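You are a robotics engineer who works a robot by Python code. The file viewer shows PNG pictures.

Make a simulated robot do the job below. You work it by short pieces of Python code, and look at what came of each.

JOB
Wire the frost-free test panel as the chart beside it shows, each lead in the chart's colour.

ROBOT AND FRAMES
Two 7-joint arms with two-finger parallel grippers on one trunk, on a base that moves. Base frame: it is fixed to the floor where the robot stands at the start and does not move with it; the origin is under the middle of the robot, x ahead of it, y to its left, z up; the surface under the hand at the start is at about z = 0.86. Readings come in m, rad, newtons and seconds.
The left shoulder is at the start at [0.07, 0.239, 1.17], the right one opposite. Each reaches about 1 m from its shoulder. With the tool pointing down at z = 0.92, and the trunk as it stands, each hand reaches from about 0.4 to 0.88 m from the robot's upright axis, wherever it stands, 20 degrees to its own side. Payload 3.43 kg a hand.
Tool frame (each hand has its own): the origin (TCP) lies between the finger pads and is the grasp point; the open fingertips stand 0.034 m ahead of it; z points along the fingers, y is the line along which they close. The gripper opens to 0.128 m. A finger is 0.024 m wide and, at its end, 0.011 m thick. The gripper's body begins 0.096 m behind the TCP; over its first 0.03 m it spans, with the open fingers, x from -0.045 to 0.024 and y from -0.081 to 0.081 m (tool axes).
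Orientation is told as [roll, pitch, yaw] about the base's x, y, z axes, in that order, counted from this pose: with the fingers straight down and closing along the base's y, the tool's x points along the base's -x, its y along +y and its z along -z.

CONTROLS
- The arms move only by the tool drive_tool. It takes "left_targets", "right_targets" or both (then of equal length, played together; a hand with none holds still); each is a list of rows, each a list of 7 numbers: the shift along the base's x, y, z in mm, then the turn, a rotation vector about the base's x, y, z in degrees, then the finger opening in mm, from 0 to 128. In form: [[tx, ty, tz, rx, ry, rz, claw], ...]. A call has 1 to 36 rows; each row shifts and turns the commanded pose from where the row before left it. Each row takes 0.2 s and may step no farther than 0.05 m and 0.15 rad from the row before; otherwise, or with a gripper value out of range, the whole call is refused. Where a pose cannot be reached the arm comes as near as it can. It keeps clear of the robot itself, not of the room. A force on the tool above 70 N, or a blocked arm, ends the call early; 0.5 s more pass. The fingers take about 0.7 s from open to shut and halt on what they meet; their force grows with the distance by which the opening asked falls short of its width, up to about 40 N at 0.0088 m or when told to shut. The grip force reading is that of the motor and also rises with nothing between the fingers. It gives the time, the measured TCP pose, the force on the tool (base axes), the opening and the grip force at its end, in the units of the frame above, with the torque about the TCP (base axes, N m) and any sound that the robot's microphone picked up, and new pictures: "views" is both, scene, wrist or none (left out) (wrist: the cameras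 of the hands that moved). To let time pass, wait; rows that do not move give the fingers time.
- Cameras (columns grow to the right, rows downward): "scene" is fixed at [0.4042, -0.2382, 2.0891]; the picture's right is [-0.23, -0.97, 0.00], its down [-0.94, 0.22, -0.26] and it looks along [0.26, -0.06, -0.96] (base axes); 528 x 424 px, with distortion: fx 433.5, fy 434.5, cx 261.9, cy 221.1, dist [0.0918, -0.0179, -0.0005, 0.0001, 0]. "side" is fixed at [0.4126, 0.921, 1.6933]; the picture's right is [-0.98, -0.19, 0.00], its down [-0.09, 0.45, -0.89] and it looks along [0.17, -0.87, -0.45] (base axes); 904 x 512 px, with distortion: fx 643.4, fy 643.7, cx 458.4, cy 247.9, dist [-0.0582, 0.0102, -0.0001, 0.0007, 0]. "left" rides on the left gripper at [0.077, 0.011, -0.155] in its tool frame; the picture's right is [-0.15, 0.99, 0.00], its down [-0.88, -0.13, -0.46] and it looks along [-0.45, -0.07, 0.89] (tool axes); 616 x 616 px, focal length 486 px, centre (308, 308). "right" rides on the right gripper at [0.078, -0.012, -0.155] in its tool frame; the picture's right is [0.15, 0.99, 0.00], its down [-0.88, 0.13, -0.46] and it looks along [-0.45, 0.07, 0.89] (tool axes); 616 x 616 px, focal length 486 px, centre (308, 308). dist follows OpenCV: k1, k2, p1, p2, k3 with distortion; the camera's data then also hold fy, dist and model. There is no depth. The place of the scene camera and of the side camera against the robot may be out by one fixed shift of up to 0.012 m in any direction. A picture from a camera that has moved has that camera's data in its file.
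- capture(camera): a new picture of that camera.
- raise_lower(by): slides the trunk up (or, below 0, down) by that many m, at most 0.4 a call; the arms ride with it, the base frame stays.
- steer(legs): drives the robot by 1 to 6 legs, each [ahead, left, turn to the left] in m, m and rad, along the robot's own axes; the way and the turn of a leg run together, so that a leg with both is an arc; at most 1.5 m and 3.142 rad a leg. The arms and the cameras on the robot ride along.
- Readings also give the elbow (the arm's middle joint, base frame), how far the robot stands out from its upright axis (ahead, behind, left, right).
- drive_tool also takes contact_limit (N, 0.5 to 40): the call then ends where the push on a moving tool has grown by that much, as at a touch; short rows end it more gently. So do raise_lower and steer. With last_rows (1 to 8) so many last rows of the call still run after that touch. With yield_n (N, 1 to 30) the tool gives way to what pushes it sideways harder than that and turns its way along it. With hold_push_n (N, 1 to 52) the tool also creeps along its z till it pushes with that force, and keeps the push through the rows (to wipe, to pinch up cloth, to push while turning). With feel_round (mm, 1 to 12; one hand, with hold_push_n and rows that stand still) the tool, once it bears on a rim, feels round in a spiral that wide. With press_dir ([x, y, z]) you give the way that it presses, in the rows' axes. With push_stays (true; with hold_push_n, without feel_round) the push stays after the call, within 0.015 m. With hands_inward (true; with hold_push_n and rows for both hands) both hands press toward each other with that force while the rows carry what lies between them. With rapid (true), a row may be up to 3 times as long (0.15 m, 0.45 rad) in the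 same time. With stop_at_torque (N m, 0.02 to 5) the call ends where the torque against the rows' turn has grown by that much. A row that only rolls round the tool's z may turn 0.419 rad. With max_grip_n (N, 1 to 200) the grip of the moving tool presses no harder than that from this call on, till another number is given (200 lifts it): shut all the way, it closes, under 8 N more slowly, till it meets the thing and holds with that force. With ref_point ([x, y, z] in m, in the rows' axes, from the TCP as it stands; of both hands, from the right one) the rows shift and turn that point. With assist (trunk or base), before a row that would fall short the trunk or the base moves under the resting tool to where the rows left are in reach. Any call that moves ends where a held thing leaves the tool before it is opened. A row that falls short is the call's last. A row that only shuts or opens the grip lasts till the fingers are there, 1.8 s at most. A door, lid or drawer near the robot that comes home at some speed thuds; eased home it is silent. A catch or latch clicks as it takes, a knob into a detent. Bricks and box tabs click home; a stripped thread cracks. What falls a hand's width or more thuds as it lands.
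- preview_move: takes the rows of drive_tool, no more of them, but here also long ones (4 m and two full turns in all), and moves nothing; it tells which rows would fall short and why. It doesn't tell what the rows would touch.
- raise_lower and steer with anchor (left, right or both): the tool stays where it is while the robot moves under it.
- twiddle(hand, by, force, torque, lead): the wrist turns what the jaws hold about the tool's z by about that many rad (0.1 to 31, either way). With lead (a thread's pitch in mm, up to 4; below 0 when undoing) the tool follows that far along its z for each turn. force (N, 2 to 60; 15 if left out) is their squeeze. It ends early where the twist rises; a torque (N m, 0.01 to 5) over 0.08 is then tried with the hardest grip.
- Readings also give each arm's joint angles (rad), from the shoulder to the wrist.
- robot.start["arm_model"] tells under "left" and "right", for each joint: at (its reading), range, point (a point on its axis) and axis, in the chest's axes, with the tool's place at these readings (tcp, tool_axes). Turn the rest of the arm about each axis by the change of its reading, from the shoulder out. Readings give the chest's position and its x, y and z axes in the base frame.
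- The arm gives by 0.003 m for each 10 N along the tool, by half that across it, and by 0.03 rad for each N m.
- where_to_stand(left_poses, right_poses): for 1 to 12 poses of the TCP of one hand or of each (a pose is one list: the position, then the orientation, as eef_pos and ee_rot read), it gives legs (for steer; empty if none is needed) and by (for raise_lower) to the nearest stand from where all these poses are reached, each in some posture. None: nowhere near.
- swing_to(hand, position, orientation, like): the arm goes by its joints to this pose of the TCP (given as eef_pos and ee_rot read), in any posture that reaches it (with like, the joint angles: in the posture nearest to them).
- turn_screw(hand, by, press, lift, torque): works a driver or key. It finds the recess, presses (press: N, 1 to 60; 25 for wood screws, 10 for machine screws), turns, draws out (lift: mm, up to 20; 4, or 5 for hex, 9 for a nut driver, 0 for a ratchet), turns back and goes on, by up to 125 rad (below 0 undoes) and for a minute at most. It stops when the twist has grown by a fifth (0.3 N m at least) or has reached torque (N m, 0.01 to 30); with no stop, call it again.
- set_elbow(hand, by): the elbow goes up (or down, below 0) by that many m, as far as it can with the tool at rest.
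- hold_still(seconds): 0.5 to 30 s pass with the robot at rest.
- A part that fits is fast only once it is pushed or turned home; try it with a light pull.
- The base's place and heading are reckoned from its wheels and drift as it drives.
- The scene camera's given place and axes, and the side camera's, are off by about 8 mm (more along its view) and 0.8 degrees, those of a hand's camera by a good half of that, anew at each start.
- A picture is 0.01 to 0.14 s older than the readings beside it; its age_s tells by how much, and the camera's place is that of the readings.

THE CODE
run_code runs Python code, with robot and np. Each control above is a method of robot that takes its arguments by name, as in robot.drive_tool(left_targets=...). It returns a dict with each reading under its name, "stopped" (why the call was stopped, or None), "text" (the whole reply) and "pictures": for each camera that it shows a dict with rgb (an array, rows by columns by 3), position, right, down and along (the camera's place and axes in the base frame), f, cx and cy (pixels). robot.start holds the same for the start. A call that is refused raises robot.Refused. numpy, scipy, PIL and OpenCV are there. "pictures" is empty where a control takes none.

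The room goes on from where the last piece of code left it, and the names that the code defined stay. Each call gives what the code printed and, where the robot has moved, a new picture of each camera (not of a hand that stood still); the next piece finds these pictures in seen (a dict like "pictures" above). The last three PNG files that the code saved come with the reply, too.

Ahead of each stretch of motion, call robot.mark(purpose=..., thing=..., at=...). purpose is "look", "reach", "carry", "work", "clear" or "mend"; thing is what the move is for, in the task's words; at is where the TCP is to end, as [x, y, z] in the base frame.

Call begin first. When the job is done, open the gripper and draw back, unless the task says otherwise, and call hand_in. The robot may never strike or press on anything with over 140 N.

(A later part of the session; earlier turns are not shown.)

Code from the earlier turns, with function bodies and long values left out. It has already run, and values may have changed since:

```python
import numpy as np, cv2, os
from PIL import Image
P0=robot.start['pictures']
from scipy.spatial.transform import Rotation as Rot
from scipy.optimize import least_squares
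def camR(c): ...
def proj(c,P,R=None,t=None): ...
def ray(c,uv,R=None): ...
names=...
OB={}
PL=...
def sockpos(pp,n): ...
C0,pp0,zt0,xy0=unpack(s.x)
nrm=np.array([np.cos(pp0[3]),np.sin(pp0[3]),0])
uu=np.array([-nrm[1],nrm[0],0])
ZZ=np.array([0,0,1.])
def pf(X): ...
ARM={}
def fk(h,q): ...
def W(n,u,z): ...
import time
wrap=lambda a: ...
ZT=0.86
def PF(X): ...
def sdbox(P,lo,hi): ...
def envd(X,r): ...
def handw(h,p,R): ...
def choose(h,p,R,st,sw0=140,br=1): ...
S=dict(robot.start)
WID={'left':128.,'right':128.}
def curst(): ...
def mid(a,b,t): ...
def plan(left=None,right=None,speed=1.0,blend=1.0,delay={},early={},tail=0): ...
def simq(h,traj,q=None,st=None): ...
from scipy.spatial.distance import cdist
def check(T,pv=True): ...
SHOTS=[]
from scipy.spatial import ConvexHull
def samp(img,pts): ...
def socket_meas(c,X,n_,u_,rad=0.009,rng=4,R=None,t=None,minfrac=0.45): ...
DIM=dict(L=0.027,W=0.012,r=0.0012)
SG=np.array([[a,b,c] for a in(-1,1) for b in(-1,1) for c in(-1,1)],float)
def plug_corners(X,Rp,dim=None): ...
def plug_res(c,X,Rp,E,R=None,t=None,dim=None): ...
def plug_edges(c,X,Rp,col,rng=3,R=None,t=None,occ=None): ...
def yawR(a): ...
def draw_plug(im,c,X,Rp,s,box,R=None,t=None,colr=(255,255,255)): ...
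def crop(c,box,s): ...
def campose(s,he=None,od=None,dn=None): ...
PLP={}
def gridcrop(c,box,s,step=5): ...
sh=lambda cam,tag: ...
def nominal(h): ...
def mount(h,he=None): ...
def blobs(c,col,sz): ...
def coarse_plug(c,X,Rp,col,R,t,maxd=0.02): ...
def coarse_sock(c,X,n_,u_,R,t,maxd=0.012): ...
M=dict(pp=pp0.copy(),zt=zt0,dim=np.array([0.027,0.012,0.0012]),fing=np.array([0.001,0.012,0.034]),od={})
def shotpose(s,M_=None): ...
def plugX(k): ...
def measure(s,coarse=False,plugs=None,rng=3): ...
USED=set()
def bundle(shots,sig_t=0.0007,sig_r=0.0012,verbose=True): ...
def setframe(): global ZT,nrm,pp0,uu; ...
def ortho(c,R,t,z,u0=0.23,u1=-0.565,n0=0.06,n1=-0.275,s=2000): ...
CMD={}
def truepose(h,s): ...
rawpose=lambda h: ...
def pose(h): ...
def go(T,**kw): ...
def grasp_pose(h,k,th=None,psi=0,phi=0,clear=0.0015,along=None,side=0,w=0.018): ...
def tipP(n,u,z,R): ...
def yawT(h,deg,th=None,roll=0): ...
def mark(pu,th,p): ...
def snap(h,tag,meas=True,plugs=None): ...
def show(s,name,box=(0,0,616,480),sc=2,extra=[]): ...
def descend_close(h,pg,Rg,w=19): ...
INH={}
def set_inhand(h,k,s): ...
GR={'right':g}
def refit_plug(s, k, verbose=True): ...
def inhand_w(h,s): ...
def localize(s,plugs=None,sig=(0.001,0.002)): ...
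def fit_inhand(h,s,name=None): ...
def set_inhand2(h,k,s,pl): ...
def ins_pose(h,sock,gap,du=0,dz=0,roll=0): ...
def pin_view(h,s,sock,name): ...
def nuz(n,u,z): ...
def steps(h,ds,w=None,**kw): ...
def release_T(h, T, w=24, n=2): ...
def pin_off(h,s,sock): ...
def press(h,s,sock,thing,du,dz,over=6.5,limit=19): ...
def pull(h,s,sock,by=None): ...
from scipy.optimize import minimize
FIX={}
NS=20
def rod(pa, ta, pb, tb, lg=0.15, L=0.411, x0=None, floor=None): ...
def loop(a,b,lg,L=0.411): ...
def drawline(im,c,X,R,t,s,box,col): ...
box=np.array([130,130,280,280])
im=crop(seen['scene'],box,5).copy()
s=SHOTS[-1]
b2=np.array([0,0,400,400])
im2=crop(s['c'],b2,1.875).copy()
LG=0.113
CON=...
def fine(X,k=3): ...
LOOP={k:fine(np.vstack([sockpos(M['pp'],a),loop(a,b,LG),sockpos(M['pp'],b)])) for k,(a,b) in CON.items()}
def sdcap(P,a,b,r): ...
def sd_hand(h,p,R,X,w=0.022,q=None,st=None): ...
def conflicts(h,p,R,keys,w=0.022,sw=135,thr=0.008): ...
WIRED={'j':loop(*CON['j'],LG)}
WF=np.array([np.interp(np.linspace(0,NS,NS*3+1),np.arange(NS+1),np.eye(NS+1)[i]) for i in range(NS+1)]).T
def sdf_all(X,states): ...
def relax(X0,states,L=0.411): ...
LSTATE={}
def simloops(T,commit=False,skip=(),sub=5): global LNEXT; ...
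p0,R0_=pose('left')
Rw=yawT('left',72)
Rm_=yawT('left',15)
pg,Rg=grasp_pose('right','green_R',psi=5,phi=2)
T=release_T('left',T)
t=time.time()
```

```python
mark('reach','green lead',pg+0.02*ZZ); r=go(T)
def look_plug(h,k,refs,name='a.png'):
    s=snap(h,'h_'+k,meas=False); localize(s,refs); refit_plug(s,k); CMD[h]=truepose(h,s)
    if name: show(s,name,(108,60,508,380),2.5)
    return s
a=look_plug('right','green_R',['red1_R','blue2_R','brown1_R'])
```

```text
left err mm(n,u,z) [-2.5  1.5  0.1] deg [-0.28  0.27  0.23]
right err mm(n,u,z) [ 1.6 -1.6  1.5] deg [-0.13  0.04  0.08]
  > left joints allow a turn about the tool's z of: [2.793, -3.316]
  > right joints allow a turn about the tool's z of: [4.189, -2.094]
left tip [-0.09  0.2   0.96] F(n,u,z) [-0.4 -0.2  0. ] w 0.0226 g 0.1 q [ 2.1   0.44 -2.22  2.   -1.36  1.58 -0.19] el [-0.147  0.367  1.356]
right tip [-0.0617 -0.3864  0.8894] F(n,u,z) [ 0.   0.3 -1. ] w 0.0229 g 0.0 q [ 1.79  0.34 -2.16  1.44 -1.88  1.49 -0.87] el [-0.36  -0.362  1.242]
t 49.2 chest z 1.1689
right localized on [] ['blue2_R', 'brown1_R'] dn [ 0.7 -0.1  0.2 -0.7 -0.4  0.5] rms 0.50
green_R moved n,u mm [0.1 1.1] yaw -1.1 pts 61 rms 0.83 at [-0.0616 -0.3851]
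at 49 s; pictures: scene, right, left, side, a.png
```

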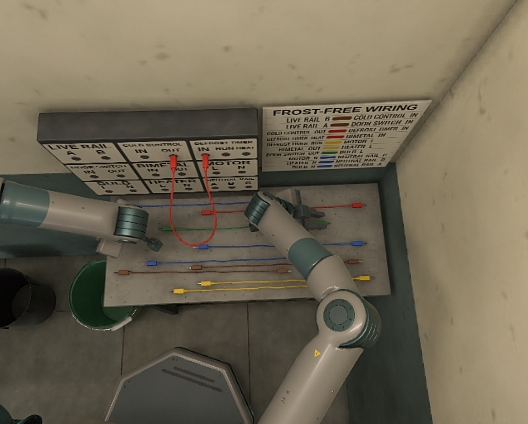

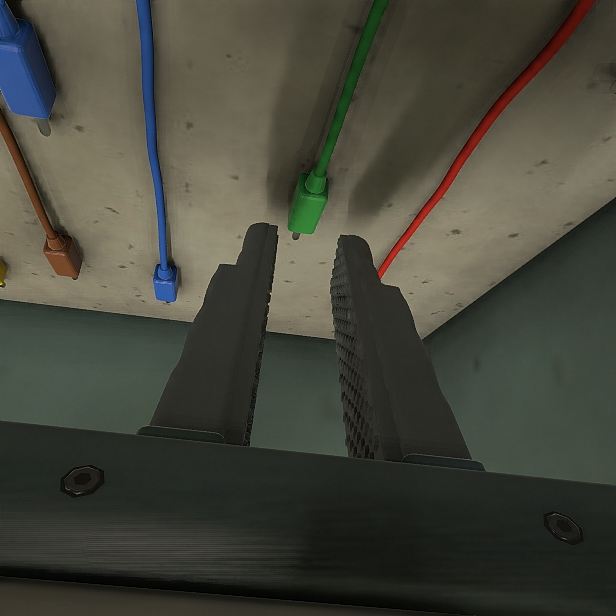

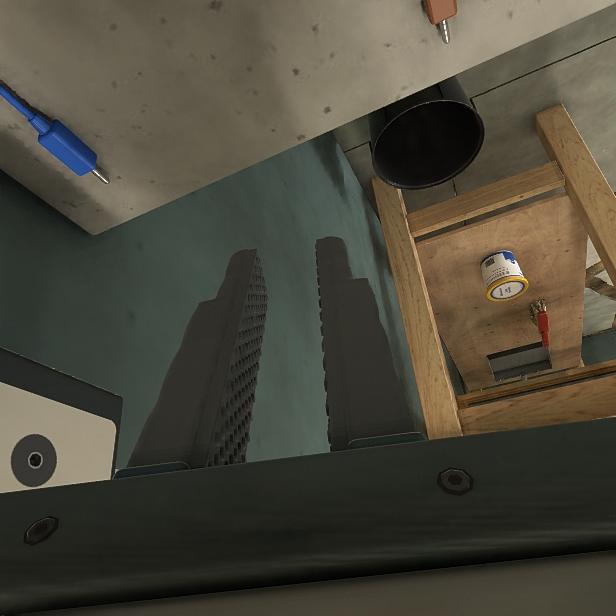

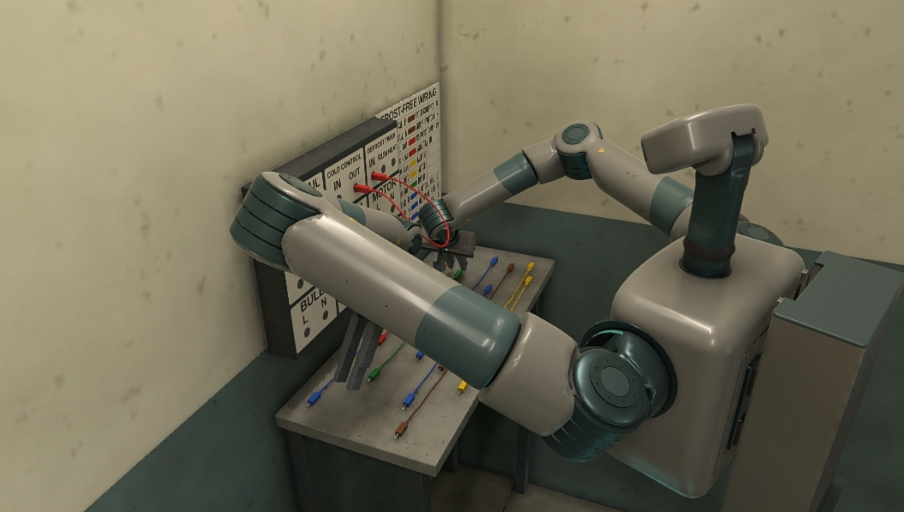

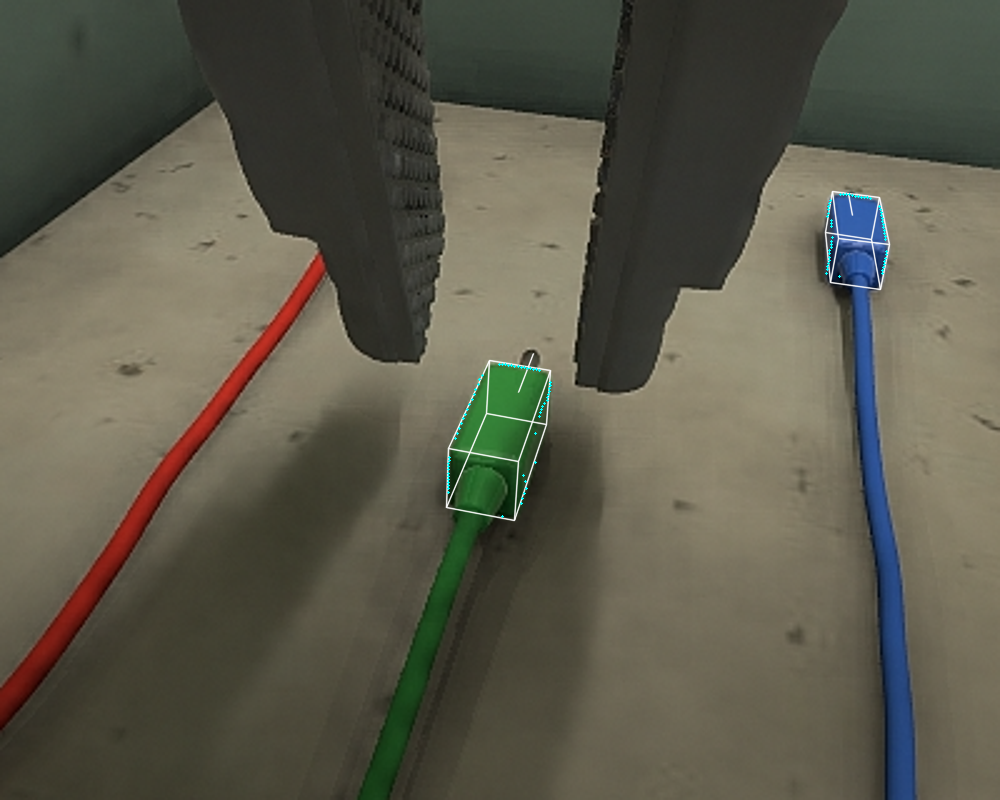

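```python
def grab(h,k,refs,thing,w=19,**kw):
    pg,Rg=grasp_pose(h,k,**kw); e=envd(*handw(h,pg,Rg)); print('clear',{a_:int(v*1000) for a_,v in e.items()})
    mark('reach',thing,pg); r=descend_close(h,pg,Rg,w)
    g=snap(h,'g_'+k,meas=False); localize(g,refs); set_inhand(h,k,g); INH[h]['pl']=PLP.pop(k); CMD[h]=truepose(h,g); GR[h]=g
    for s in SHOTS: s.get('pe',{}).pop(k,None)
    return g
def hand_view(h,s):
    c=s['c'];Rm,tm=mount(h);I=INH[h]; q=proj(c,I['X'],Rm,tm); box=np.array([int(q[0])-32,int(q[1])-42,int(q[0])+32,int(q[1])+40]); k=9
    im=(crop(c,box,k).astype(float)**0.85*2.5).clip(0,255).astype(np.uint8); draw_plug(im,c,I['X'],I['R'],k,box,Rm,tm,(0,255,255))
    tp=I['X']+I['R'][:,0]*(DIM['L']/2+DIM['pin']-0.002); cv2.circle(im,tuple(np.round((proj(c,tp,Rm,tm)-box[:2])*k).astype(int)),int(k*0.002*c['f']/((tp-tm)@Rm[2])),(255,255,0),1)
    return im[::-1,::-1]
g=grab('right','green_R',['blue2_R','brown1_R'],'green lead',psi=4,phi=2)
Image.fromarray(hand_view('right',g)).save('a.png')
pg,Rg=grasp_pose('left','green_L',psi=9,phi=4); Rw=yawT('right',-45); p0,R0_=pose('right')
T=plan(right=[(p0+nuz(-0.004,0.003,0.02),R0_,0),(tipP(-0.075,-0.368,0.912,Rw),Rw,0)],left=[(pg+nuz(-0.01,0.07,0.03),Rg,22),(pg+0.02*ZZ,Rg,22)],blend=1.0,early={'right':2},delay={'left':2},speed=0.9); check(T); simloops(T)
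```

```text
clear {'panel': 23, 'wall': 64, 'rwall': 189, 'table': 26}
right err mm(n,u,z) [-1.5 -0.1  1.9] deg [-0.05  0.17  0.21]
  > right joints allow a turn about the tool's z of: [4.189, -2.094]
right tip [-0.0616 -0.3852  0.8694] F(n,u,z) [-0.1  1.3  1.3] w 0.0109 g 39.9 q [ 1.76  0.32 -2.16  1.4  -1.88  1.49 -0.84] el [-0.352 -0.355  1.228]
t 50.7 chest z 1.1689
right localized on [] ['blue2_R', 'brown1_R'] dn [ 0.1  0.4  0.7 -0.5  0.5  0.3] rms 0.65
in hand right [0.0021 0.     0.0393] 39.9866442815837
left rows 11 {'h_panel': 16, 'h_table': 49, 'a_panel': 47} jointmargin 0.34 (j3) qend [ 1.87  0.1  -2.2   1.5  -1.33  1.58 -0.12]
right rows 11 {'h_panel': 24, 'h_table': 28, 'a_panel': 29} jointmargin 0.35 (j3) qend [ 1.91  0.56 -2.22  1.84 -2.15  1.18 -1.23]
arm-arm min 78 mm at row 11; tips apart max 0.586
preview: every row is in reach
 loop j min gap -1 mm, max push 23 mm, end [-12.  -5.  20.] 4:l.wrist/0 5:l.wrist/3 6:l.wrist/19 7:l.wrist/18 8:l.arm/6 9:l.arm/10 10:l.arm/17 11:l.arm/22
at 51 s; pictures: scene, right, side, a.png
```

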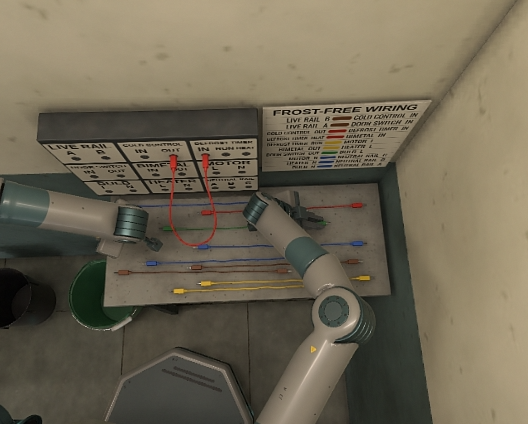

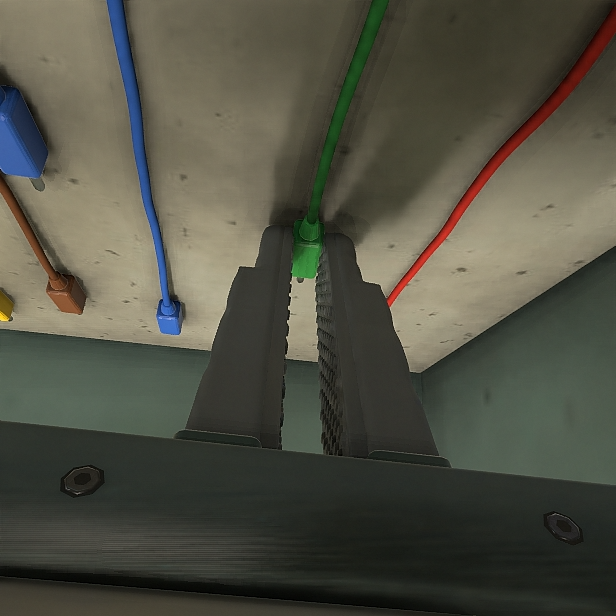

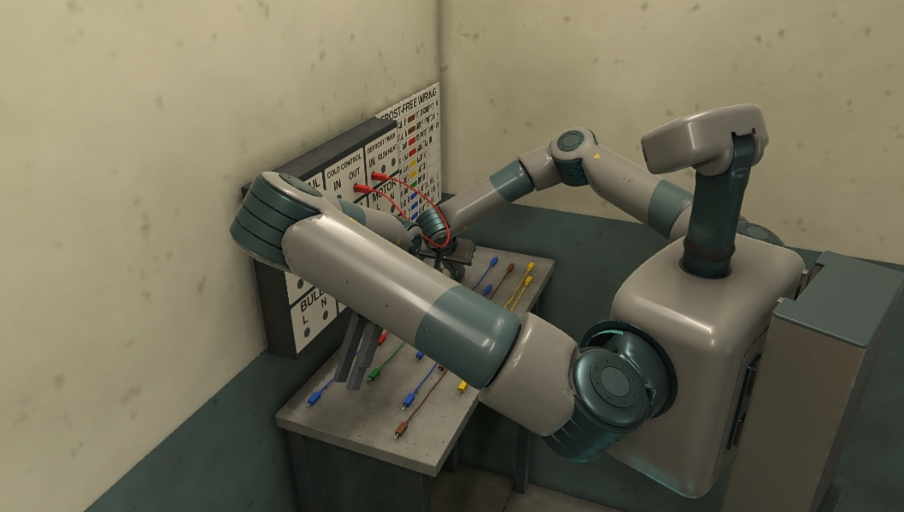

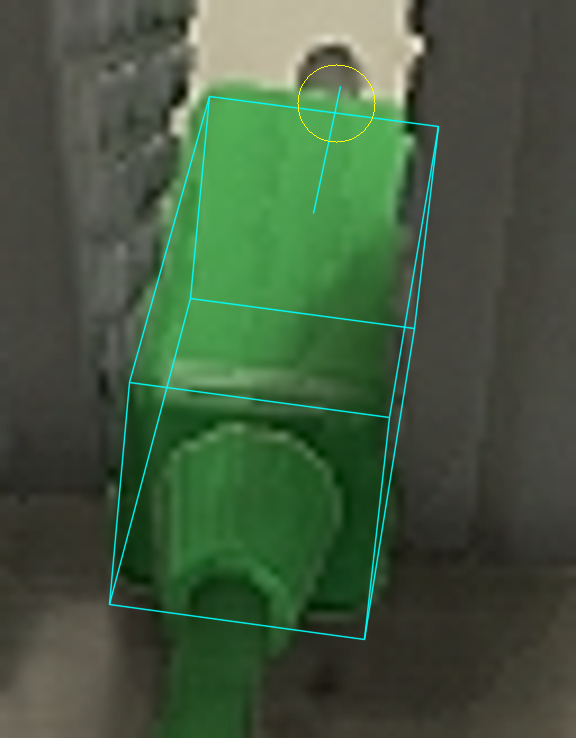

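```python
T=plan(right=[(p0+nuz(-0.004,0.003,0.02),R0_,0),(tipP(-0.075,-0.368,0.912,Rw),Rw,0)],left=[(pg+nuz(-0.012,0.10,0.02),Rg,24),(pg+0.016*ZZ,Rg,24)],blend=0.8,early={'right':2},delay={'left':1},speed=0.85); check(T,False); simloops(T,True)
mark('reach','green lead',pg+0.016*ZZ); r=go(T)
b=look_plug('left','green_L',['blue3_L','brown2_L','blue1_L'])
a=snap('right','c_green',meas=False); localize(a,['blue2_R','brown1_R','red1_R']); Image.fromarray(hand_view('right',a)).save('b.png')
```

```text
left rows 11 {'h_panel': 16, 'h_table': 45, 'a_panel': 47} jointmargin 0.32 (j3) qend [ 1.86  0.1  -2.19  1.5  -1.34  1.58 -0.12]
right rows 11 {'h_panel': 24, 'h_table': 28, 'a_panel': 29} jointmargin 0.35 (j3) qend [ 1.91  0.56 -2.22  1.84 -2.15  1.18 -1.23]
arm-arm min 78 mm at row 11; tips apart max 0.586
 loop j min gap 0 mm, max push 20 mm, end [-10.  -4.  17.] 5:l.wrist/0 8:l.arm/0 9:l.arm/2 10:l.arm/12 11:l.arm/18
left err mm(n,u,z) [-1.2 -0.8  1.9] deg [-0.45  0.11  0.07]
right err mm(n,u,z) [ 0.1 -3.2 -0.5] deg [ 0.49  0.01 -0.36]
  > left joints allow a turn about the tool's z of: [2.793, -3.142]
  > right joints allow a turn about the tool's z of: [5.061, -1.92]
left tip [-0.0592  0.0529  0.8847] F(n,u,z) [-0.3 -0.9  0.3] w 0.0226 g 0.2 q [ 1.84  0.13 -2.14  1.52 -1.37  1.62 -0.09] el [-0.129  0.221  1.268]
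right tip [-0.075 -0.368  0.912] F(n,u,z) [-0.   0.1  0.2] w 0.0109 g 40.3 q [ 1.89  0.59 -2.16  1.85 -2.16  1.22 -1.25] el [-0.44  -0.438  1.268]
t 54.0 chest z 1.1687
left localized on [] ['blue3_L', 'brown2_L'] dn [ 1.  -3.5  1.6  0.  -1.  -1.8] rms 1.02
green_L moved n,u mm [  1.4 -11.6] yaw -1.0 pts 47 rms 1.45 at [-0.0578  0.0422]
right localized on [] ['blue2_R', 'red1_R'] dn [-0.1  0.3  0.1  0.  -0.9  1.1] rms 0.46
at 54 s; pictures: scene, right, left, side, a.png, b.png
```

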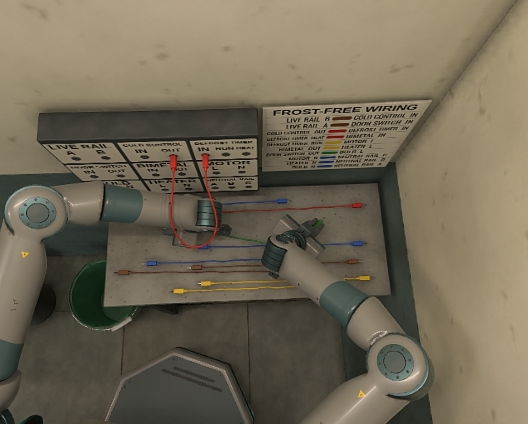

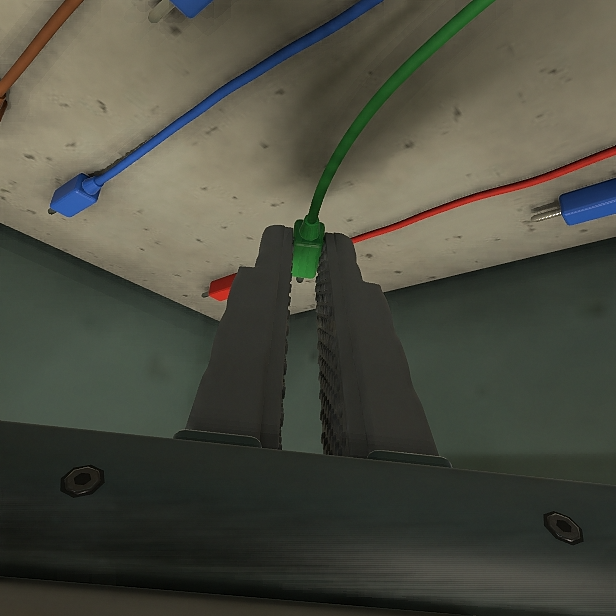

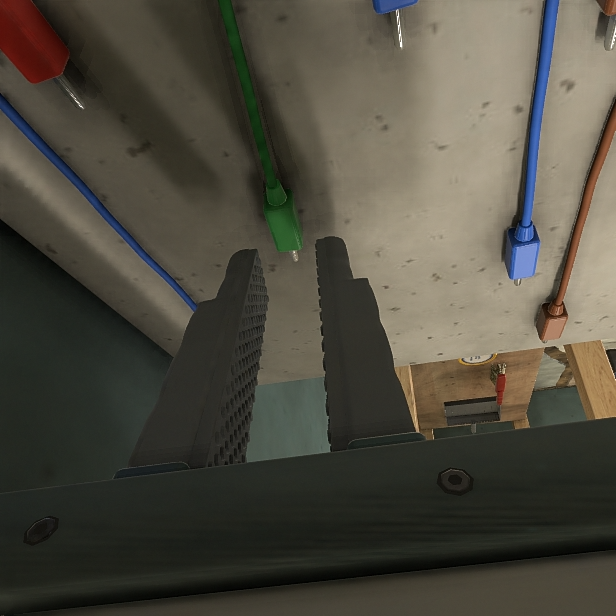

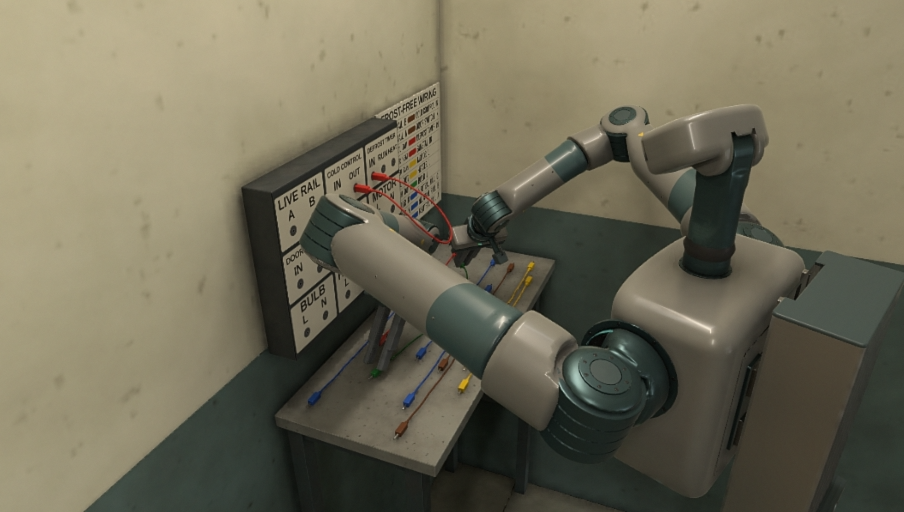

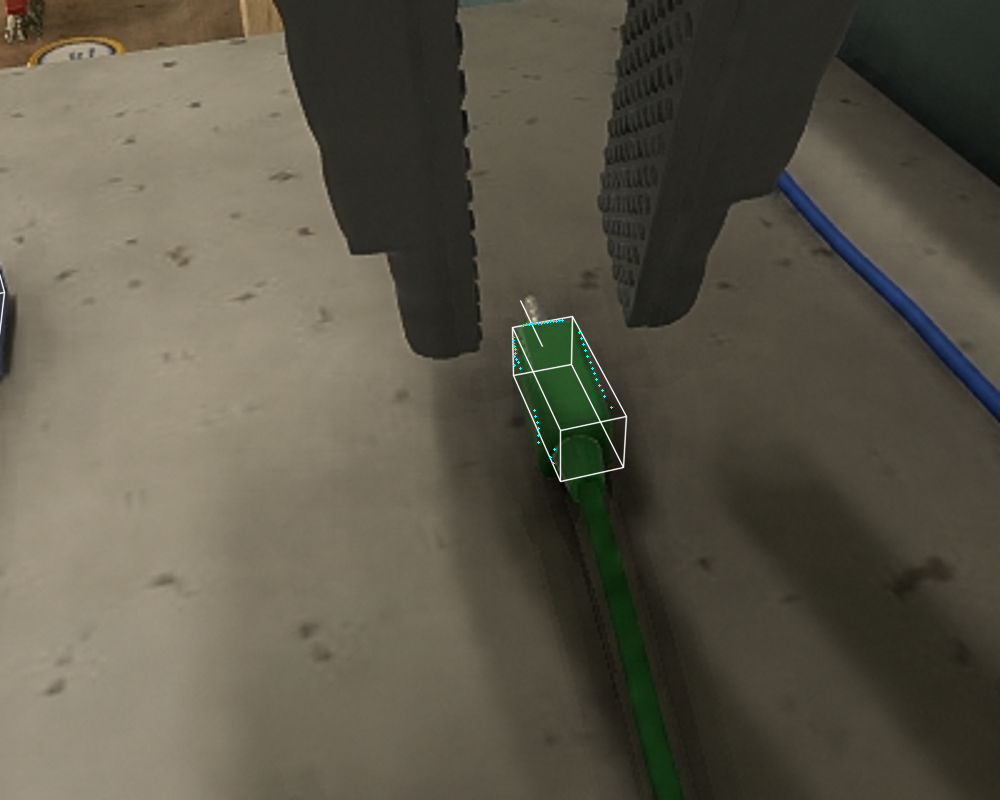

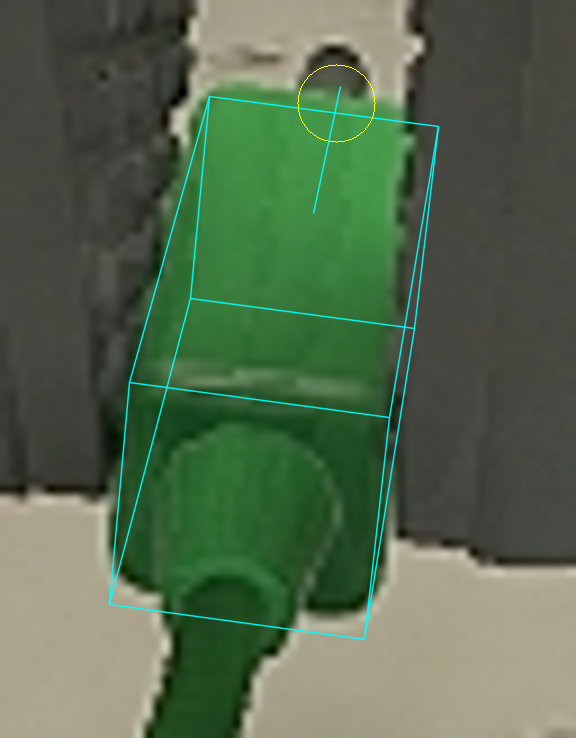

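```python
def colmask(px,col):
    r,g,b=px[...,0]+2,px[...,1]+2,px[...,2]+2; s=r+g+b
    if col=='red': return np.clip(((r-np.maximum(g,b))/s-0.06)/0.26,0,1)*(r>18)
    if col=='gre': return np.clip(((g-r)/s-0.0)/0.2,0,1)*(g>16)*(g>b*1.15)
    if col=='blu': return np.clip(((b-r)/s+0.02)/0.25,0,1)*(b>20)*(b>g*1.02)
    if col=='yel': return np.clip(((g-b)/s-0.10)/0.2,0,1)*(g>35)*(r>g*0.95)*(g>0.6*r)
    if col=='bro': return np.clip(((r-g)/s-0.03)/0.14,0,1)*(r>20)*(g>0.35*r)*(g<0.8*r)
def plug_edges(c,X,Rp,col,rng=3,R=None,t=None,occ=None):
    R=camR(c) if R is None else R; t=np.array(c['position']) if t is None else t
    K,r=plug_corners(X,Rp); z=(K-t)@R[2]
    if z.min()<0.03: return np.zeros((0,4))
    p=proj(c,K,R,t); hv=ConvexHull(p).vertices; rp=r*c['f']/z.mean(); H,Wd=c['rgb'].shape[:2]
    ca=proj(c,X+np.outer([-DIM['L']/2,-DIM['L']/2-0.009,-DIM['L']/2-0.03],Rp[:,0]),R,t); rc=0.0040*c['f']/z.mean()+1
    def segd(q,a,b): u=np.clip((q-a)@(b-a)/((b-a)@(b-a)),0,1); return np.linalg.norm(q-a-u*(b-a))
    s=np.arange(-rng-2.5,rng+2.6,0.25); out=[]
    for i,j in zip(hv,np.roll(hv,-1)):
        d=p[j]-p[i]; l=np.linalg.norm(d)
        if l<2: continue
        n=np.array([d[1],-d[0]])/l; n*=np.sign(n@(p[i]-p.mean(0))); m=int(min(14,max(2,l/1.5)))
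        for f in (np.arange(m)+.5)/m*0.86+0.07:
            q=p[i]+f*d+n*rp
            if not(3<q[0]<Wd-3 and 3<q[1]<H-3) or segd(q,ca[0],ca[1])<rc or segd(q,ca[1],ca[2])<rc*0.7: continue
            if occ is not None and occ[int(q[1]),int(q[0])]: continue
            px=samp(c['rgb'],q+s[:,None]*n); mk=colmask(px,col); gr=mk[:-10]-mk[10:]; k=(gr-0.02*np.abs(s[5:-5])).argmax()
            if gr[k]<0.45: continue
            k=min(max(k+5,8),len(s)-9)
            if mk[k+6:k+9].mean()>0.35: continue
            w=px[k-7:k+8].astype(float); g=np.linalg.norm(np.diff(np.sqrt(w),axis=0),axis=1); g=np.convolve(g,np.ones(3)/3,'same')**2
            e=(g*(s[k-7:k+7]+0.125)).sum()/g.sum(); out.append(np.r_[q+e*n,n])
    return np.array(out).reshape(-1,4)
ANG=np.linspace(0,2*np.pi,12,endpoint=False)
def silhouette(c,X,Rp,R,t,box,k=2):
    im=np.zeros(((box[3]-box[1])*k,(box[2]-box[0])*k),np.uint8); L=DIM['L']
    ring=lambda x,r:X+x*Rp[:,0]+r*(np.outer(np.cos(ANG),Rp[:,1])+np.outer(np.sin(ANG),Rp[:,2]))
    for P in(X+(SG*(np.array([L,DIM['W'],DIM['W']])/2-0.0003))@Rp.T,np.vstack([ring(-L/2,.004),ring(-L/2-.009,.0027)]),np.vstack([ring(-L/2-.009,.0018),ring(-L/2-.016,.0018)])):
        q=(proj(c,P,R,t)-box[:2])*k-.5; cv2.fillConvexPoly(im,np.round(q[ConvexHull(q).vertices]*16).astype(np.int32),255,cv2.LINE_AA,4)
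    return im/255.
def refit_plug(s,k,verbose=True,search=0.03):
    R,t=shotpose(s); c=s['c']; old=PLP[k].copy(); X,Rp=plugX(k); q=coarse_plug(c,X,Rp,k[:3],R,t,search)
    if q is not None and np.linalg.norm(q-proj(c,X,R,t))>4:
        d=ray(c,q,R); PLP[k]=np.r_[(t+d*(X[2]-t[2])/d[2])[:2],PLP[k][2]]
    p=proj(c,plugX(k)[0],R,t); m=int(0.03*c['f']/((X-t)@R[2])); box=np.array([max(0,int(p[0])-m),max(0,int(p[1])-m),min(616,int(p[0])+m),min(616,int(p[1])+m)])
    mk=cv2.resize(colmask(c['rgb'][box[1]:box[3],box[0]:box[2]].astype(float),k[:3]),None,fx=2,fy=2)*2-1
    f=lambda v:-(silhouette(c,np.r_[v[:2]/1000,X[2]],yawR(v[2]/20),R,t,box)*mk).sum()
    best=None
    for dy in(-0.3,0,0.3):
        v0=np.r_[PLP[k][:2]*1000,(PLP[k][2]+dy)*20]; o=minimize(f,v0,method='Nelder-Mead',options=dict(initial_simplex=np.vstack([v0,v0+np.eye(3)*2]),xatol=0.05,fatol=0.5))
        if best is None or o.fun<best.fun: best=o
    PLP[k]=np.r_[best.x[:2]/1000,best.x[2]/20]
    for rg in(2,2):
        E=plug_edges(c,*plugX(k),k[:3],rg,R,t)
        o=least_squares(lambda v:plug_res(c,np.r_[v[:2],X[2]],yawR(v[2]),E,R,t),PLP[k],loss='cauchy',f_scale=0.6,x_scale=[.001,.001,.05]); PLP[k]=o.x
    s['pe'][k]=E; d=np.r_[PLP[k][:2]-old[:2],0]
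    if verbose: print(k,'moved n,u mm',np.round([d@nrm*1000,d@uu*1000],1),'yaw to table %.1f'%np.degrees(wrap(PLP[k][2]-pp0[3]-(np.pi/2 if k[-1]=='L' else -np.pi/2))),'pts',len(E),'rms',np.round(np.sqrt(np.mean(o.fun**2)),2),'at',pf(np.r_[PLP[k][:2],0])[:2])
DIM.update(L=0.028,W=0.012,r=0.0015)
HS2=[s for s in SHOTS if s['cam'] in ARM and s['tag'] not in('p1c','p1d','p1e') and not s['tag'].startswith(('in_','pull_'))]
still=[k for k in PLP if k[:3]!='gre']; sv=PLP.pop('green_L'); svU=set(USED)
for it in range(2):
    for s in HS2:
        so=s.get('so',{}); USED=set(names); measure(s,plugs=still,rng=3); s['so']=so
        R,t=shotpose(s)
        for k in list(s['pe']):
            r_=plug_res(s['c'],*plugX(k),s['pe'][k],R,t)
            if len(s['pe'][k])<(26 if (plugX(k)[0]-t)@R[2]<0.35 else 14) and it==1: s['pe'].pop(k)
    bundle(HS2,sig_t=0.0008,sig_r=0.0013,verbose=it==1); setframe()
USED=svU; PLP['green_L']=sv
refit_plug(b,'green_L'); show(b,'a.png',(108,100,608,400),2.5)
```

```text
rms 0.46434986667662925 
HE {'left': array([ 0.0065, -0.0015,  0.0035, -0.0023,  0.0057,  0.0118]), 'right': array([ 0.0004,  0.0016,  0.0106, -0.004 ,  0.0024,  0.005 ])} 
 sd [0.0002 0.0003 0.0004 0.0006 0.0007 0.0006 0.0002 0.0003 0.0004 0.0006 0.0008 0.0006] 
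pp [ 0.8311 -0.1174  1.126  -0.1943  0.1402  0.03    0.0431  0.1001] [0.0003 0.0003 0.0004 0.0008 0.0001 0.     0.     0.0001] 
zt 0.8598763435450948 0.00046900693530643197 dim [ 0.0267  0.0106 -0.    ] fing [0.0008 0.0117 0.0339] {'stand0': array([0.0067, 0.0034, 0.0009]), 'stand1': array([ 0.0048, -0.0001, -0.0015])}
   left g2 0 0 6 [ 1.7  0.   0.3  1.  -0.3  0.2]
   right p1 10 0 0 [-0.5  1.1  0.  -0.5  0.2 -0.4]
   left p1 9 0 2 [-0.9  1.3 -0.  -0.5  0.2  0.7]
   right p1b 10 0 0 [-0.1  0.6 -0.1 -0.5  0.4 -0.3]
   left p2 15 0 1 [-0.9 -0.  -0.2  0.3 -1.1 -0. ]
   right w2 0 0 2 [-0.1 -0.6 -0.3 -0.2  0.5  0.2]
   right h_green_R 0 0 3 [ 0.2 -0.6  0.2  0.2 -0.2  0.7]
   right g_green_R 0 0 3 [-0.4 -0.2  0.9  0.7  0.3  0.5]
   left h_green_L 0 0 3 [ 0.9 -1.5  0.9 -0.3 -0.5 -0.5]
   right c_green 0 0 3 [ 0.   0.8  0.3  0.6 -0.6  0.2]
green_L moved n,u mm [-2.   1.5] yaw to table -6.5 pts 65 rms 0.51 at [-0.0596  0.0433]
at 54 s; pictures: a.png
```

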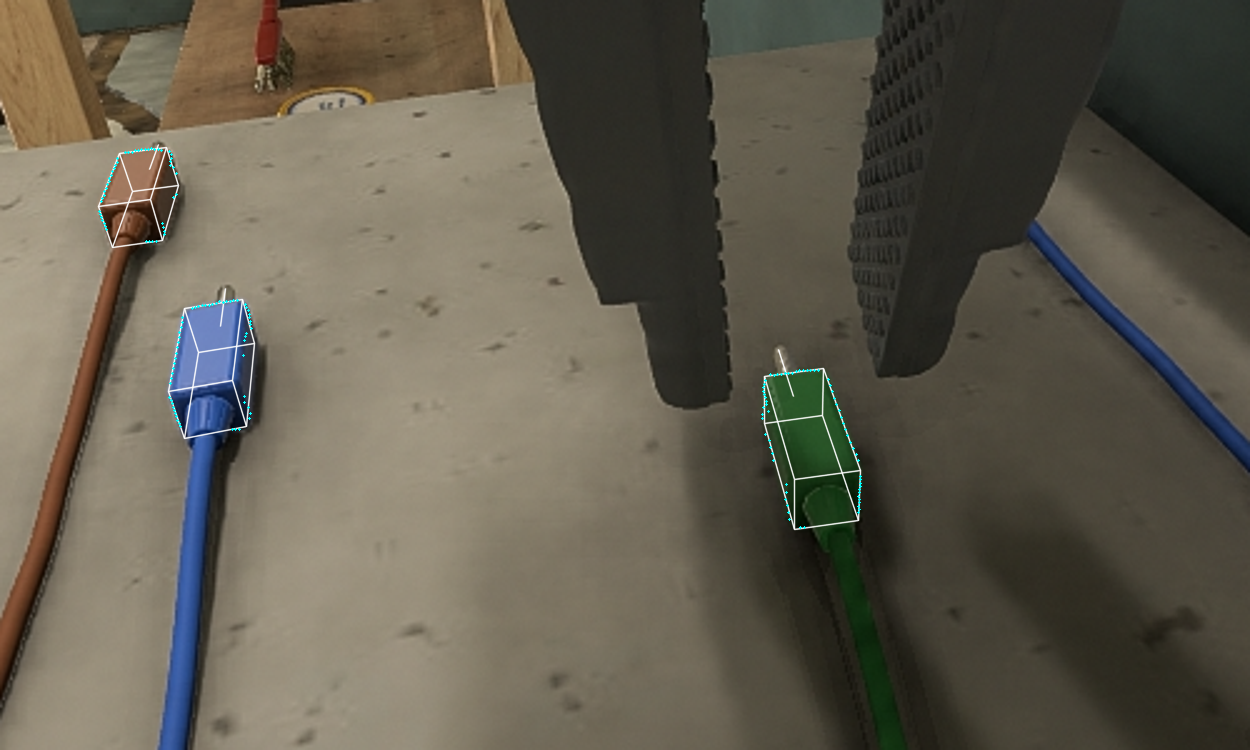

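```python
EB=0.35
def plug_res(c,X,Rp,E,R=None,t=None,dim=None):
    R=camR(c) if R is None else R; t=np.array(c['position']) if t is None else t
    K,r=plug_corners(X,Rp,None); p=proj(c,K,R,t); z=(K-t)@R[2]
    return (E[:,:2]*E[:,2:4]).sum(1)-(E[:,2:4]@p.T+r*c['f']/z).max(1)+EB
FD=dict(L=0.028,W=0.012,r=0.002); DIM.update(FD)
_b=bundle
import inspect
rs=[];zs=[]
for s in HS2:
    R,t=shotpose(s)
    for k,E in s['pe'].items():
        X,Rp=plugX(k); rs.append(np.median(plug_res(s['c'],X,Rp,E,R,t))-EB); zs.append((X-t)@R[2])
rs=np.array(rs);zs=np.array(zs); print('median edge residual px near/far',np.median(rs[zs<0.35]),np.median(rs[zs>0.5]))
EB=-float(np.median(rs))
def plugcentre_z(): return M['zt']+0.006
def bundle2(shots,**kw):
    # same fit with the plug's size held: the size entry only sets the axis height
    M['dim']=np.array([0.028,0.012,0.002]); src=dict(DIM)
    class D(dict):
        def update(self,*a,**k): pass
    globals()['DIM']=D(src); _b(shots,**kw); globals()['DIM']=src; setframe()
sv=PLP.pop('green_L'); b['pe'].pop('green_L',None)
bundle2(HS2,sig_t=0.0008,sig_r=0.0013); PLP['green_L']=sv; print(DIM,EB)
```

```text
median edge residual px near/far -0.42843718161695676 -0.31991489142114915
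rms 0.47940522075810893 
HE {'left': array([ 0.0066, -0.0015,  0.0035, -0.0022,  0.0054,  0.0119]), 'right': array([ 0.0005,  0.0016,  0.0106, -0.0041,  0.0021,  0.005 ])} 
 sd [0.0002 0.0003 0.0004 0.0006 0.0007 0.0006 0.0002 0.0003 0.0004 0.0006 0.0008 0.0006] 
pp [ 0.8312 -0.1173  1.1259 -0.1944  0.1402  0.0301  0.0431  0.1002] [0.0003 0.0003 0.0004 0.0008 0.0001 0.     0.     0.0001] 
zt 0.8589981021815102 0.0010956602084208722 dim [0.027  0.012  0.0012] fing [0.0008 0.0117 0.034 ] {'stand0': array([0.0067, 0.0033, 0.0011]), 'stand1': array([ 0.0047,  0.0001, -0.0014])}
   left g2 0 0 6 [ 1.7 -0.   0.3  0.8 -0.3  0.1]
   right p1 10 0 0 [-0.5  1.1  0.  -0.3  0.3 -0.3]
   left p1 9 0 2 [-0.9  1.4 -0.1 -0.5 -0.   1. ]
   right p1b 10 0 0 [-0.1  0.7 -0.1 -0.3  0.5 -0.2]
   left p2 15 0 1 [-0.9  0.1 -0.2  0.3 -1.1  0. ]
   right w2 0 0 2 [-0.1 -0.6 -0.2 -0.1  0.5  0.1]
   right h_green_R 0 0 3 [ 0.2 -0.5  0.1 -0.1 -0.3  1. ]
   right g_green_R 0 0 3 [-0.4 -0.2  0.8  0.6  0.2  0.9]
   left h_green_L 0 0 3 [ 0.9 -1.6  1.1 -0.6 -0.5 -1. ]
   right c_green 0 0 3 [-0.1  0.8  0.2  0.5 -0.4  0.6]
{'L': 0.028, 'W': 0.012, 'r': 0.002, 'pin': 0.014} 0.32204574453943735
at 54 s; pictures: none, as the robot has not moved
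```

```python
refit_plug(b,'green_L'); CMD['left']=truepose('left',b); CMD['right']=truepose('right',a)
g=grab('left','green_L',['blue3_L','brown2_L'],'green lead',psi=3,phi=4,clear=0.0014)
def inhand_fit(h,s,pin_px=None):
    # slide the held plug's model to the front-top edge seen between the fingers
    c=s['c'];Rm,tm=mount(h);I=INH[h]; I.setdefault('X0',I['X'].copy()); ax=I['R'][:,0]; up=np.cross(ax,[0,1,0]); up*=-np.sign(up[2]); col=I['k'][:3]
    ys=np.linspace(-0.0035,0.0005,9)*(1 if h=='left' else -1); r=DIM['r']; d=[]
    for y in ys:
        P=I['X0']+ax*(DIM['L']/2-r)+up*(DIM['W']/2-r)+np.array([0,y,0]); q=proj(c,P,Rm,tm); e=proj(c,P+[0,0.001,0],Rm,tm)-q; n=np.array([-e[1],e[0]])/np.linalg.norm(e); n*=np.sign(n[1])
        q=q+n*r*c['f']/((P-tm)@Rm[2]); ss=np.arange(-8,8.01,0.25); px=samp(c['rgb'],q+ss[:,None]*n); mk=colmask(px,col); gr=mk[:-10]-mk[10:]; k=min(max(gr.argmax()+5,8),len(ss)-9)
        if gr.max()<0.4: continue
        ch=px[k-7:k+8].astype(float); g_=np.linalg.norm(np.diff(np.sqrt(ch),axis=0),axis=1); g_=np.convolve(g_,np.ones(3)/3,'same')**2; d.append((g_*(ss[k-7:k+7]+.125)).sum()/g_.sum()+EB)
    if len(d)<4: print('no edge'); return
    dm=np.median(d); J=np.array([(proj(c,P+v*0.001,Rm,tm)-proj(c,P,Rm,tm))@n for v in(ax,up)]); C=np.array([1.0,0.7])**2; x=C*J*dm/((C*J*J).sum()+0.3**2)
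    I['X']=I['X0']+(x[0]*ax+x[1]*up)/1000; print(h,'front edge off %.2f px -> along %.2f up %.2f mm'%(dm,x[0],x[1]))
inhand_fit('left',g); inhand_fit('right',a)
Image.fromarray(np.hstack([hand_view('left',g),hand_view('right',a)])).save('a.png')
pi_,Ri=ins_pose('right','DS_OUT',0.006); Rw=yawT('left',0); R1=yawT('right',-10); R2=yawT('left',50); p0,R0_=pose('left')
T=plan(right=[(tipP(-0.15,-0.17,0.96,R1),R1,0),(tipP(-0.15,0.07,1.03,Ri),Ri,0),(pi_-0.06*nrm,Ri,0),(pi_,Ri,0)],left=[(p0+nuz(-0.006,0.02,0.016),R0_,0),(tipP(-0.10,0.2,0.93,R2),R2,0),(tipP(-0.07,0.33,1.03,Rw),Rw,0)],blend=1.3,speed=0.9,tail=1); check(T); simloops(T)
```

```text
green_L moved n,u mm [0.2 0.1] yaw to table -8.2 pts 56 rms 0.76 at [-0.0594  0.0433]
clear {'panel': 18, 'wall': 73, 'rwall': 401, 'table': 29}
left err mm(n,u,z) [-1.6 -1.5  1.2] deg [0.36 0.14 0.32]
  > left joints allow a turn about the tool's z of: [2.793, -3.142]
left tip [-0.0596  0.0425  0.8678] F(n,u,z) [ 0.5 -0.8  1. ] w 0.0108 g 40.2 q [ 1.81  0.1  -2.14  1.49 -1.4   1.61 -0.12] el [-0.133  0.208  1.252]
t 55.6 chest z 1.1687
left localized on [] ['blue3_L', 'brown2_L'] dn [ 1.  -0.6 -0.1 -0.6 -0.5 -1.9] rms 0.53
in hand left [0.0001 0.     0.0381] 32.007430493812706
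left front edge off 0.80 px -> along 0.29 up 0.22 mm
right front edge off 2.45 px -> along 0.77 up 0.74 mm
left rows 19 {'h_panel': 17, 'h_table': 29, 'a_panel': 51} jointmargin 0.05 (j4) qend [ 2.48  1.2  -2.31  2.45 -1.84  1.4  -1.58]
right rows 19 {'h_panel': 49} jointmargin 0.20 (j4) qend [ 2.14 -0.03 -1.74  1.68 -1.73  1.19 -1.68]
arm-arm min 44 mm at row 13; tips apart max 0.410
preview: every row is in reach
 loop j min gap -1 mm, max push 31 mm, end [-1. -3.  2.] 1:l.arm/10 2:l.arm/11 3:l.arm/15 4:l.wrist/20 5:l.wrist/31
at 56 s; pictures: scene, left, side, a.png
```

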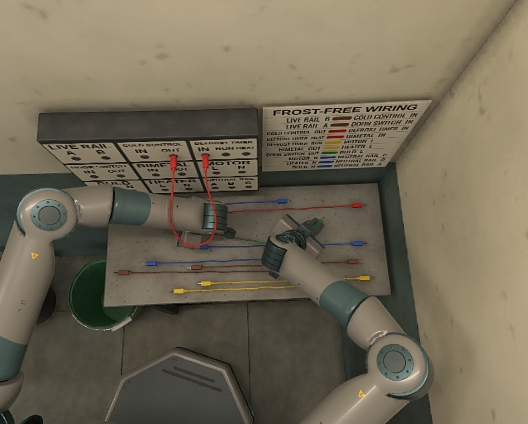

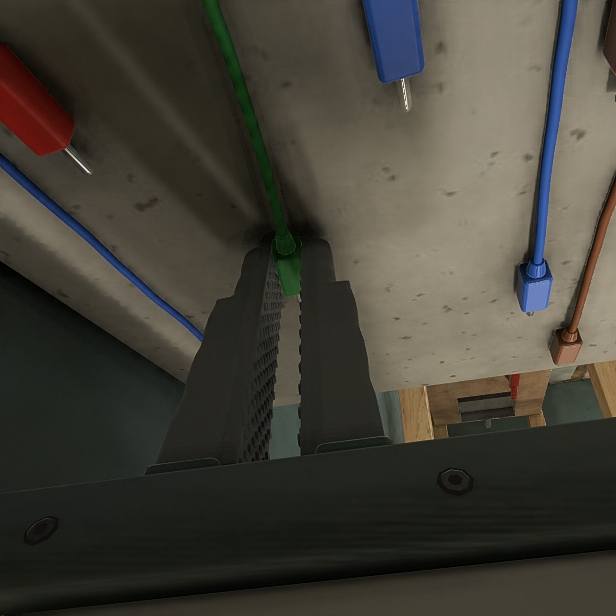

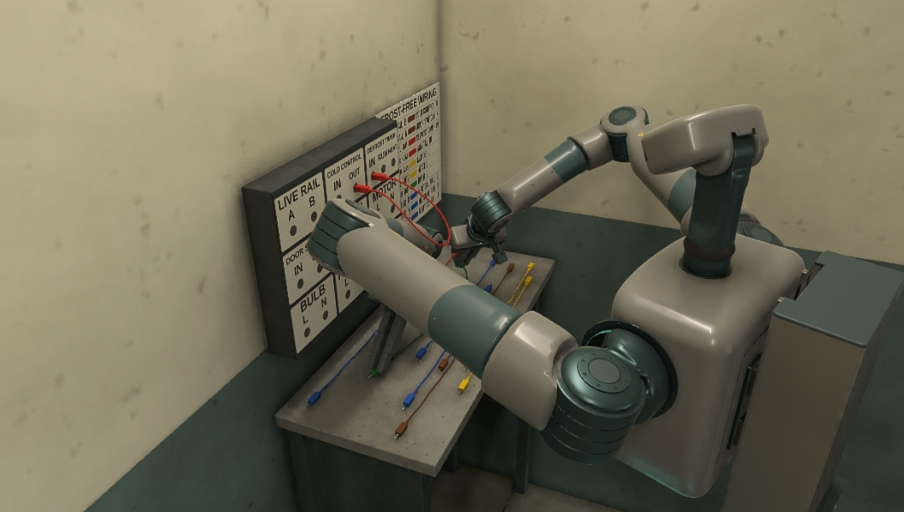

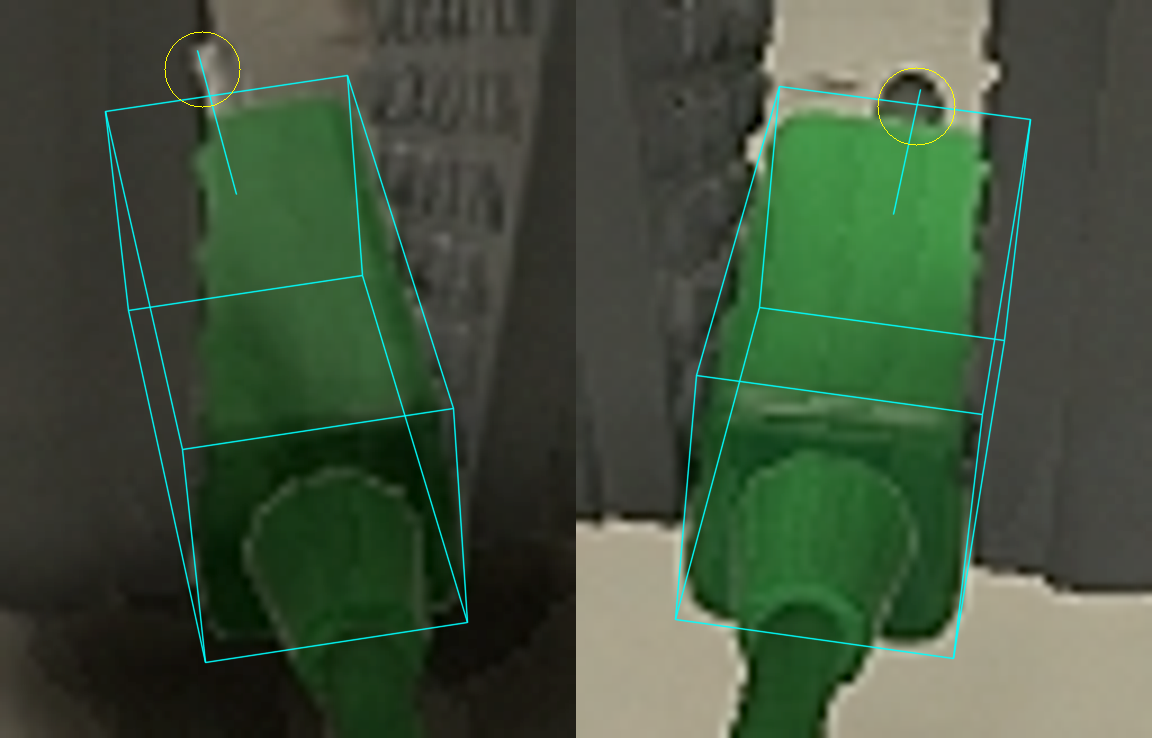

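```python
def carried(T,fixed=None):
    N=len(next(iter(T.values()))); X=None; out=[]; mx=0; near={}
    for i in range(N):
        e=[]
        for h in ARM:
            if fixed and h in fixed: e+= [sockpos(M['pp'],fixed[h])-0.028*nrm,-nrm]; continue
            p,R=(T[h][i] if h in T else pose(h))[:2]; I=INH[h]; ax=R@I['R'][:,0]; e+=[p+R@I['X']-0.014*ax,-ax]
        if X is not None: t=np.linspace(0,1,NS+1)[:,None]; X=X+(1-t)*(e[0]-X[0])+t*(e[2]-X[-1])
        X=rod(*e,LG,0.411,X); P=PF(X); j=P[:,2].argmin(); out.append(int((P[j,2]-ZT)*1000)); mx=max(mx,np.linalg.norm(e[0]-e[2]))
        for k,Y in WIRED.items(): near[k]=min(near.get(k,9),cdist(fine(X),fine(Y)).min())
    print(' carried cable: height over table',out,'max chord %.3f'%mx,{k:int(v*1000) for k,v in near.items() if v<0.02}); return X
Rw=yawT('left',-5); R1=yawT('right',-18); R2=yawT('left',55)
T=plan(right=[(tipP(-0.13,-0.22,1.0,R1),R1,0),(tipP(-0.14,0.05,1.06,Ri),Ri,0),(pi_-0.06*nrm,Ri,0),(pi_,Ri,0)],left=[(p0+nuz(-0.004,0.01,0.012),R0_,0),(tipP(-0.09,0.17,0.93,R2),R2,0),(tipP(-0.06,0.35,1.09,Rw),Rw,0)],blend=1.3,speed=0.9,tail=1,early={'left':2}); check(T); simloops(T); carried(T);
```

```text
left rows 18 {'h_panel': 17, 'h_table': 29, 'a_panel': 51} jointmargin 0.11 (j4) qend [ 2.58  1.29 -2.2   2.36 -1.68  1.48 -1.87]
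right rows 18 {'h_panel': 49} jointmargin 0.27 (j4) qend [ 2.15 -0.03 -1.76  1.68 -1.71  1.17 -1.67]
arm-arm min 70 mm at row 0; tips apart max 0.410
preview: every row is in reach
 loop j min gap -3 mm, max push 36 mm, end [-1. -1.  1.] 1:l.arm/10 2:l.arm/14 3:l.arm/19 4:l.wrist/35
 carried cable: height over table [1, 1, 19, 39, 56, 71, 84, 92, 100, 108, 118, 128, 141, 160, 176, 183, 184, 184, 184] max chord 0.396 {}
at 56 s; pictures: scene, side
```

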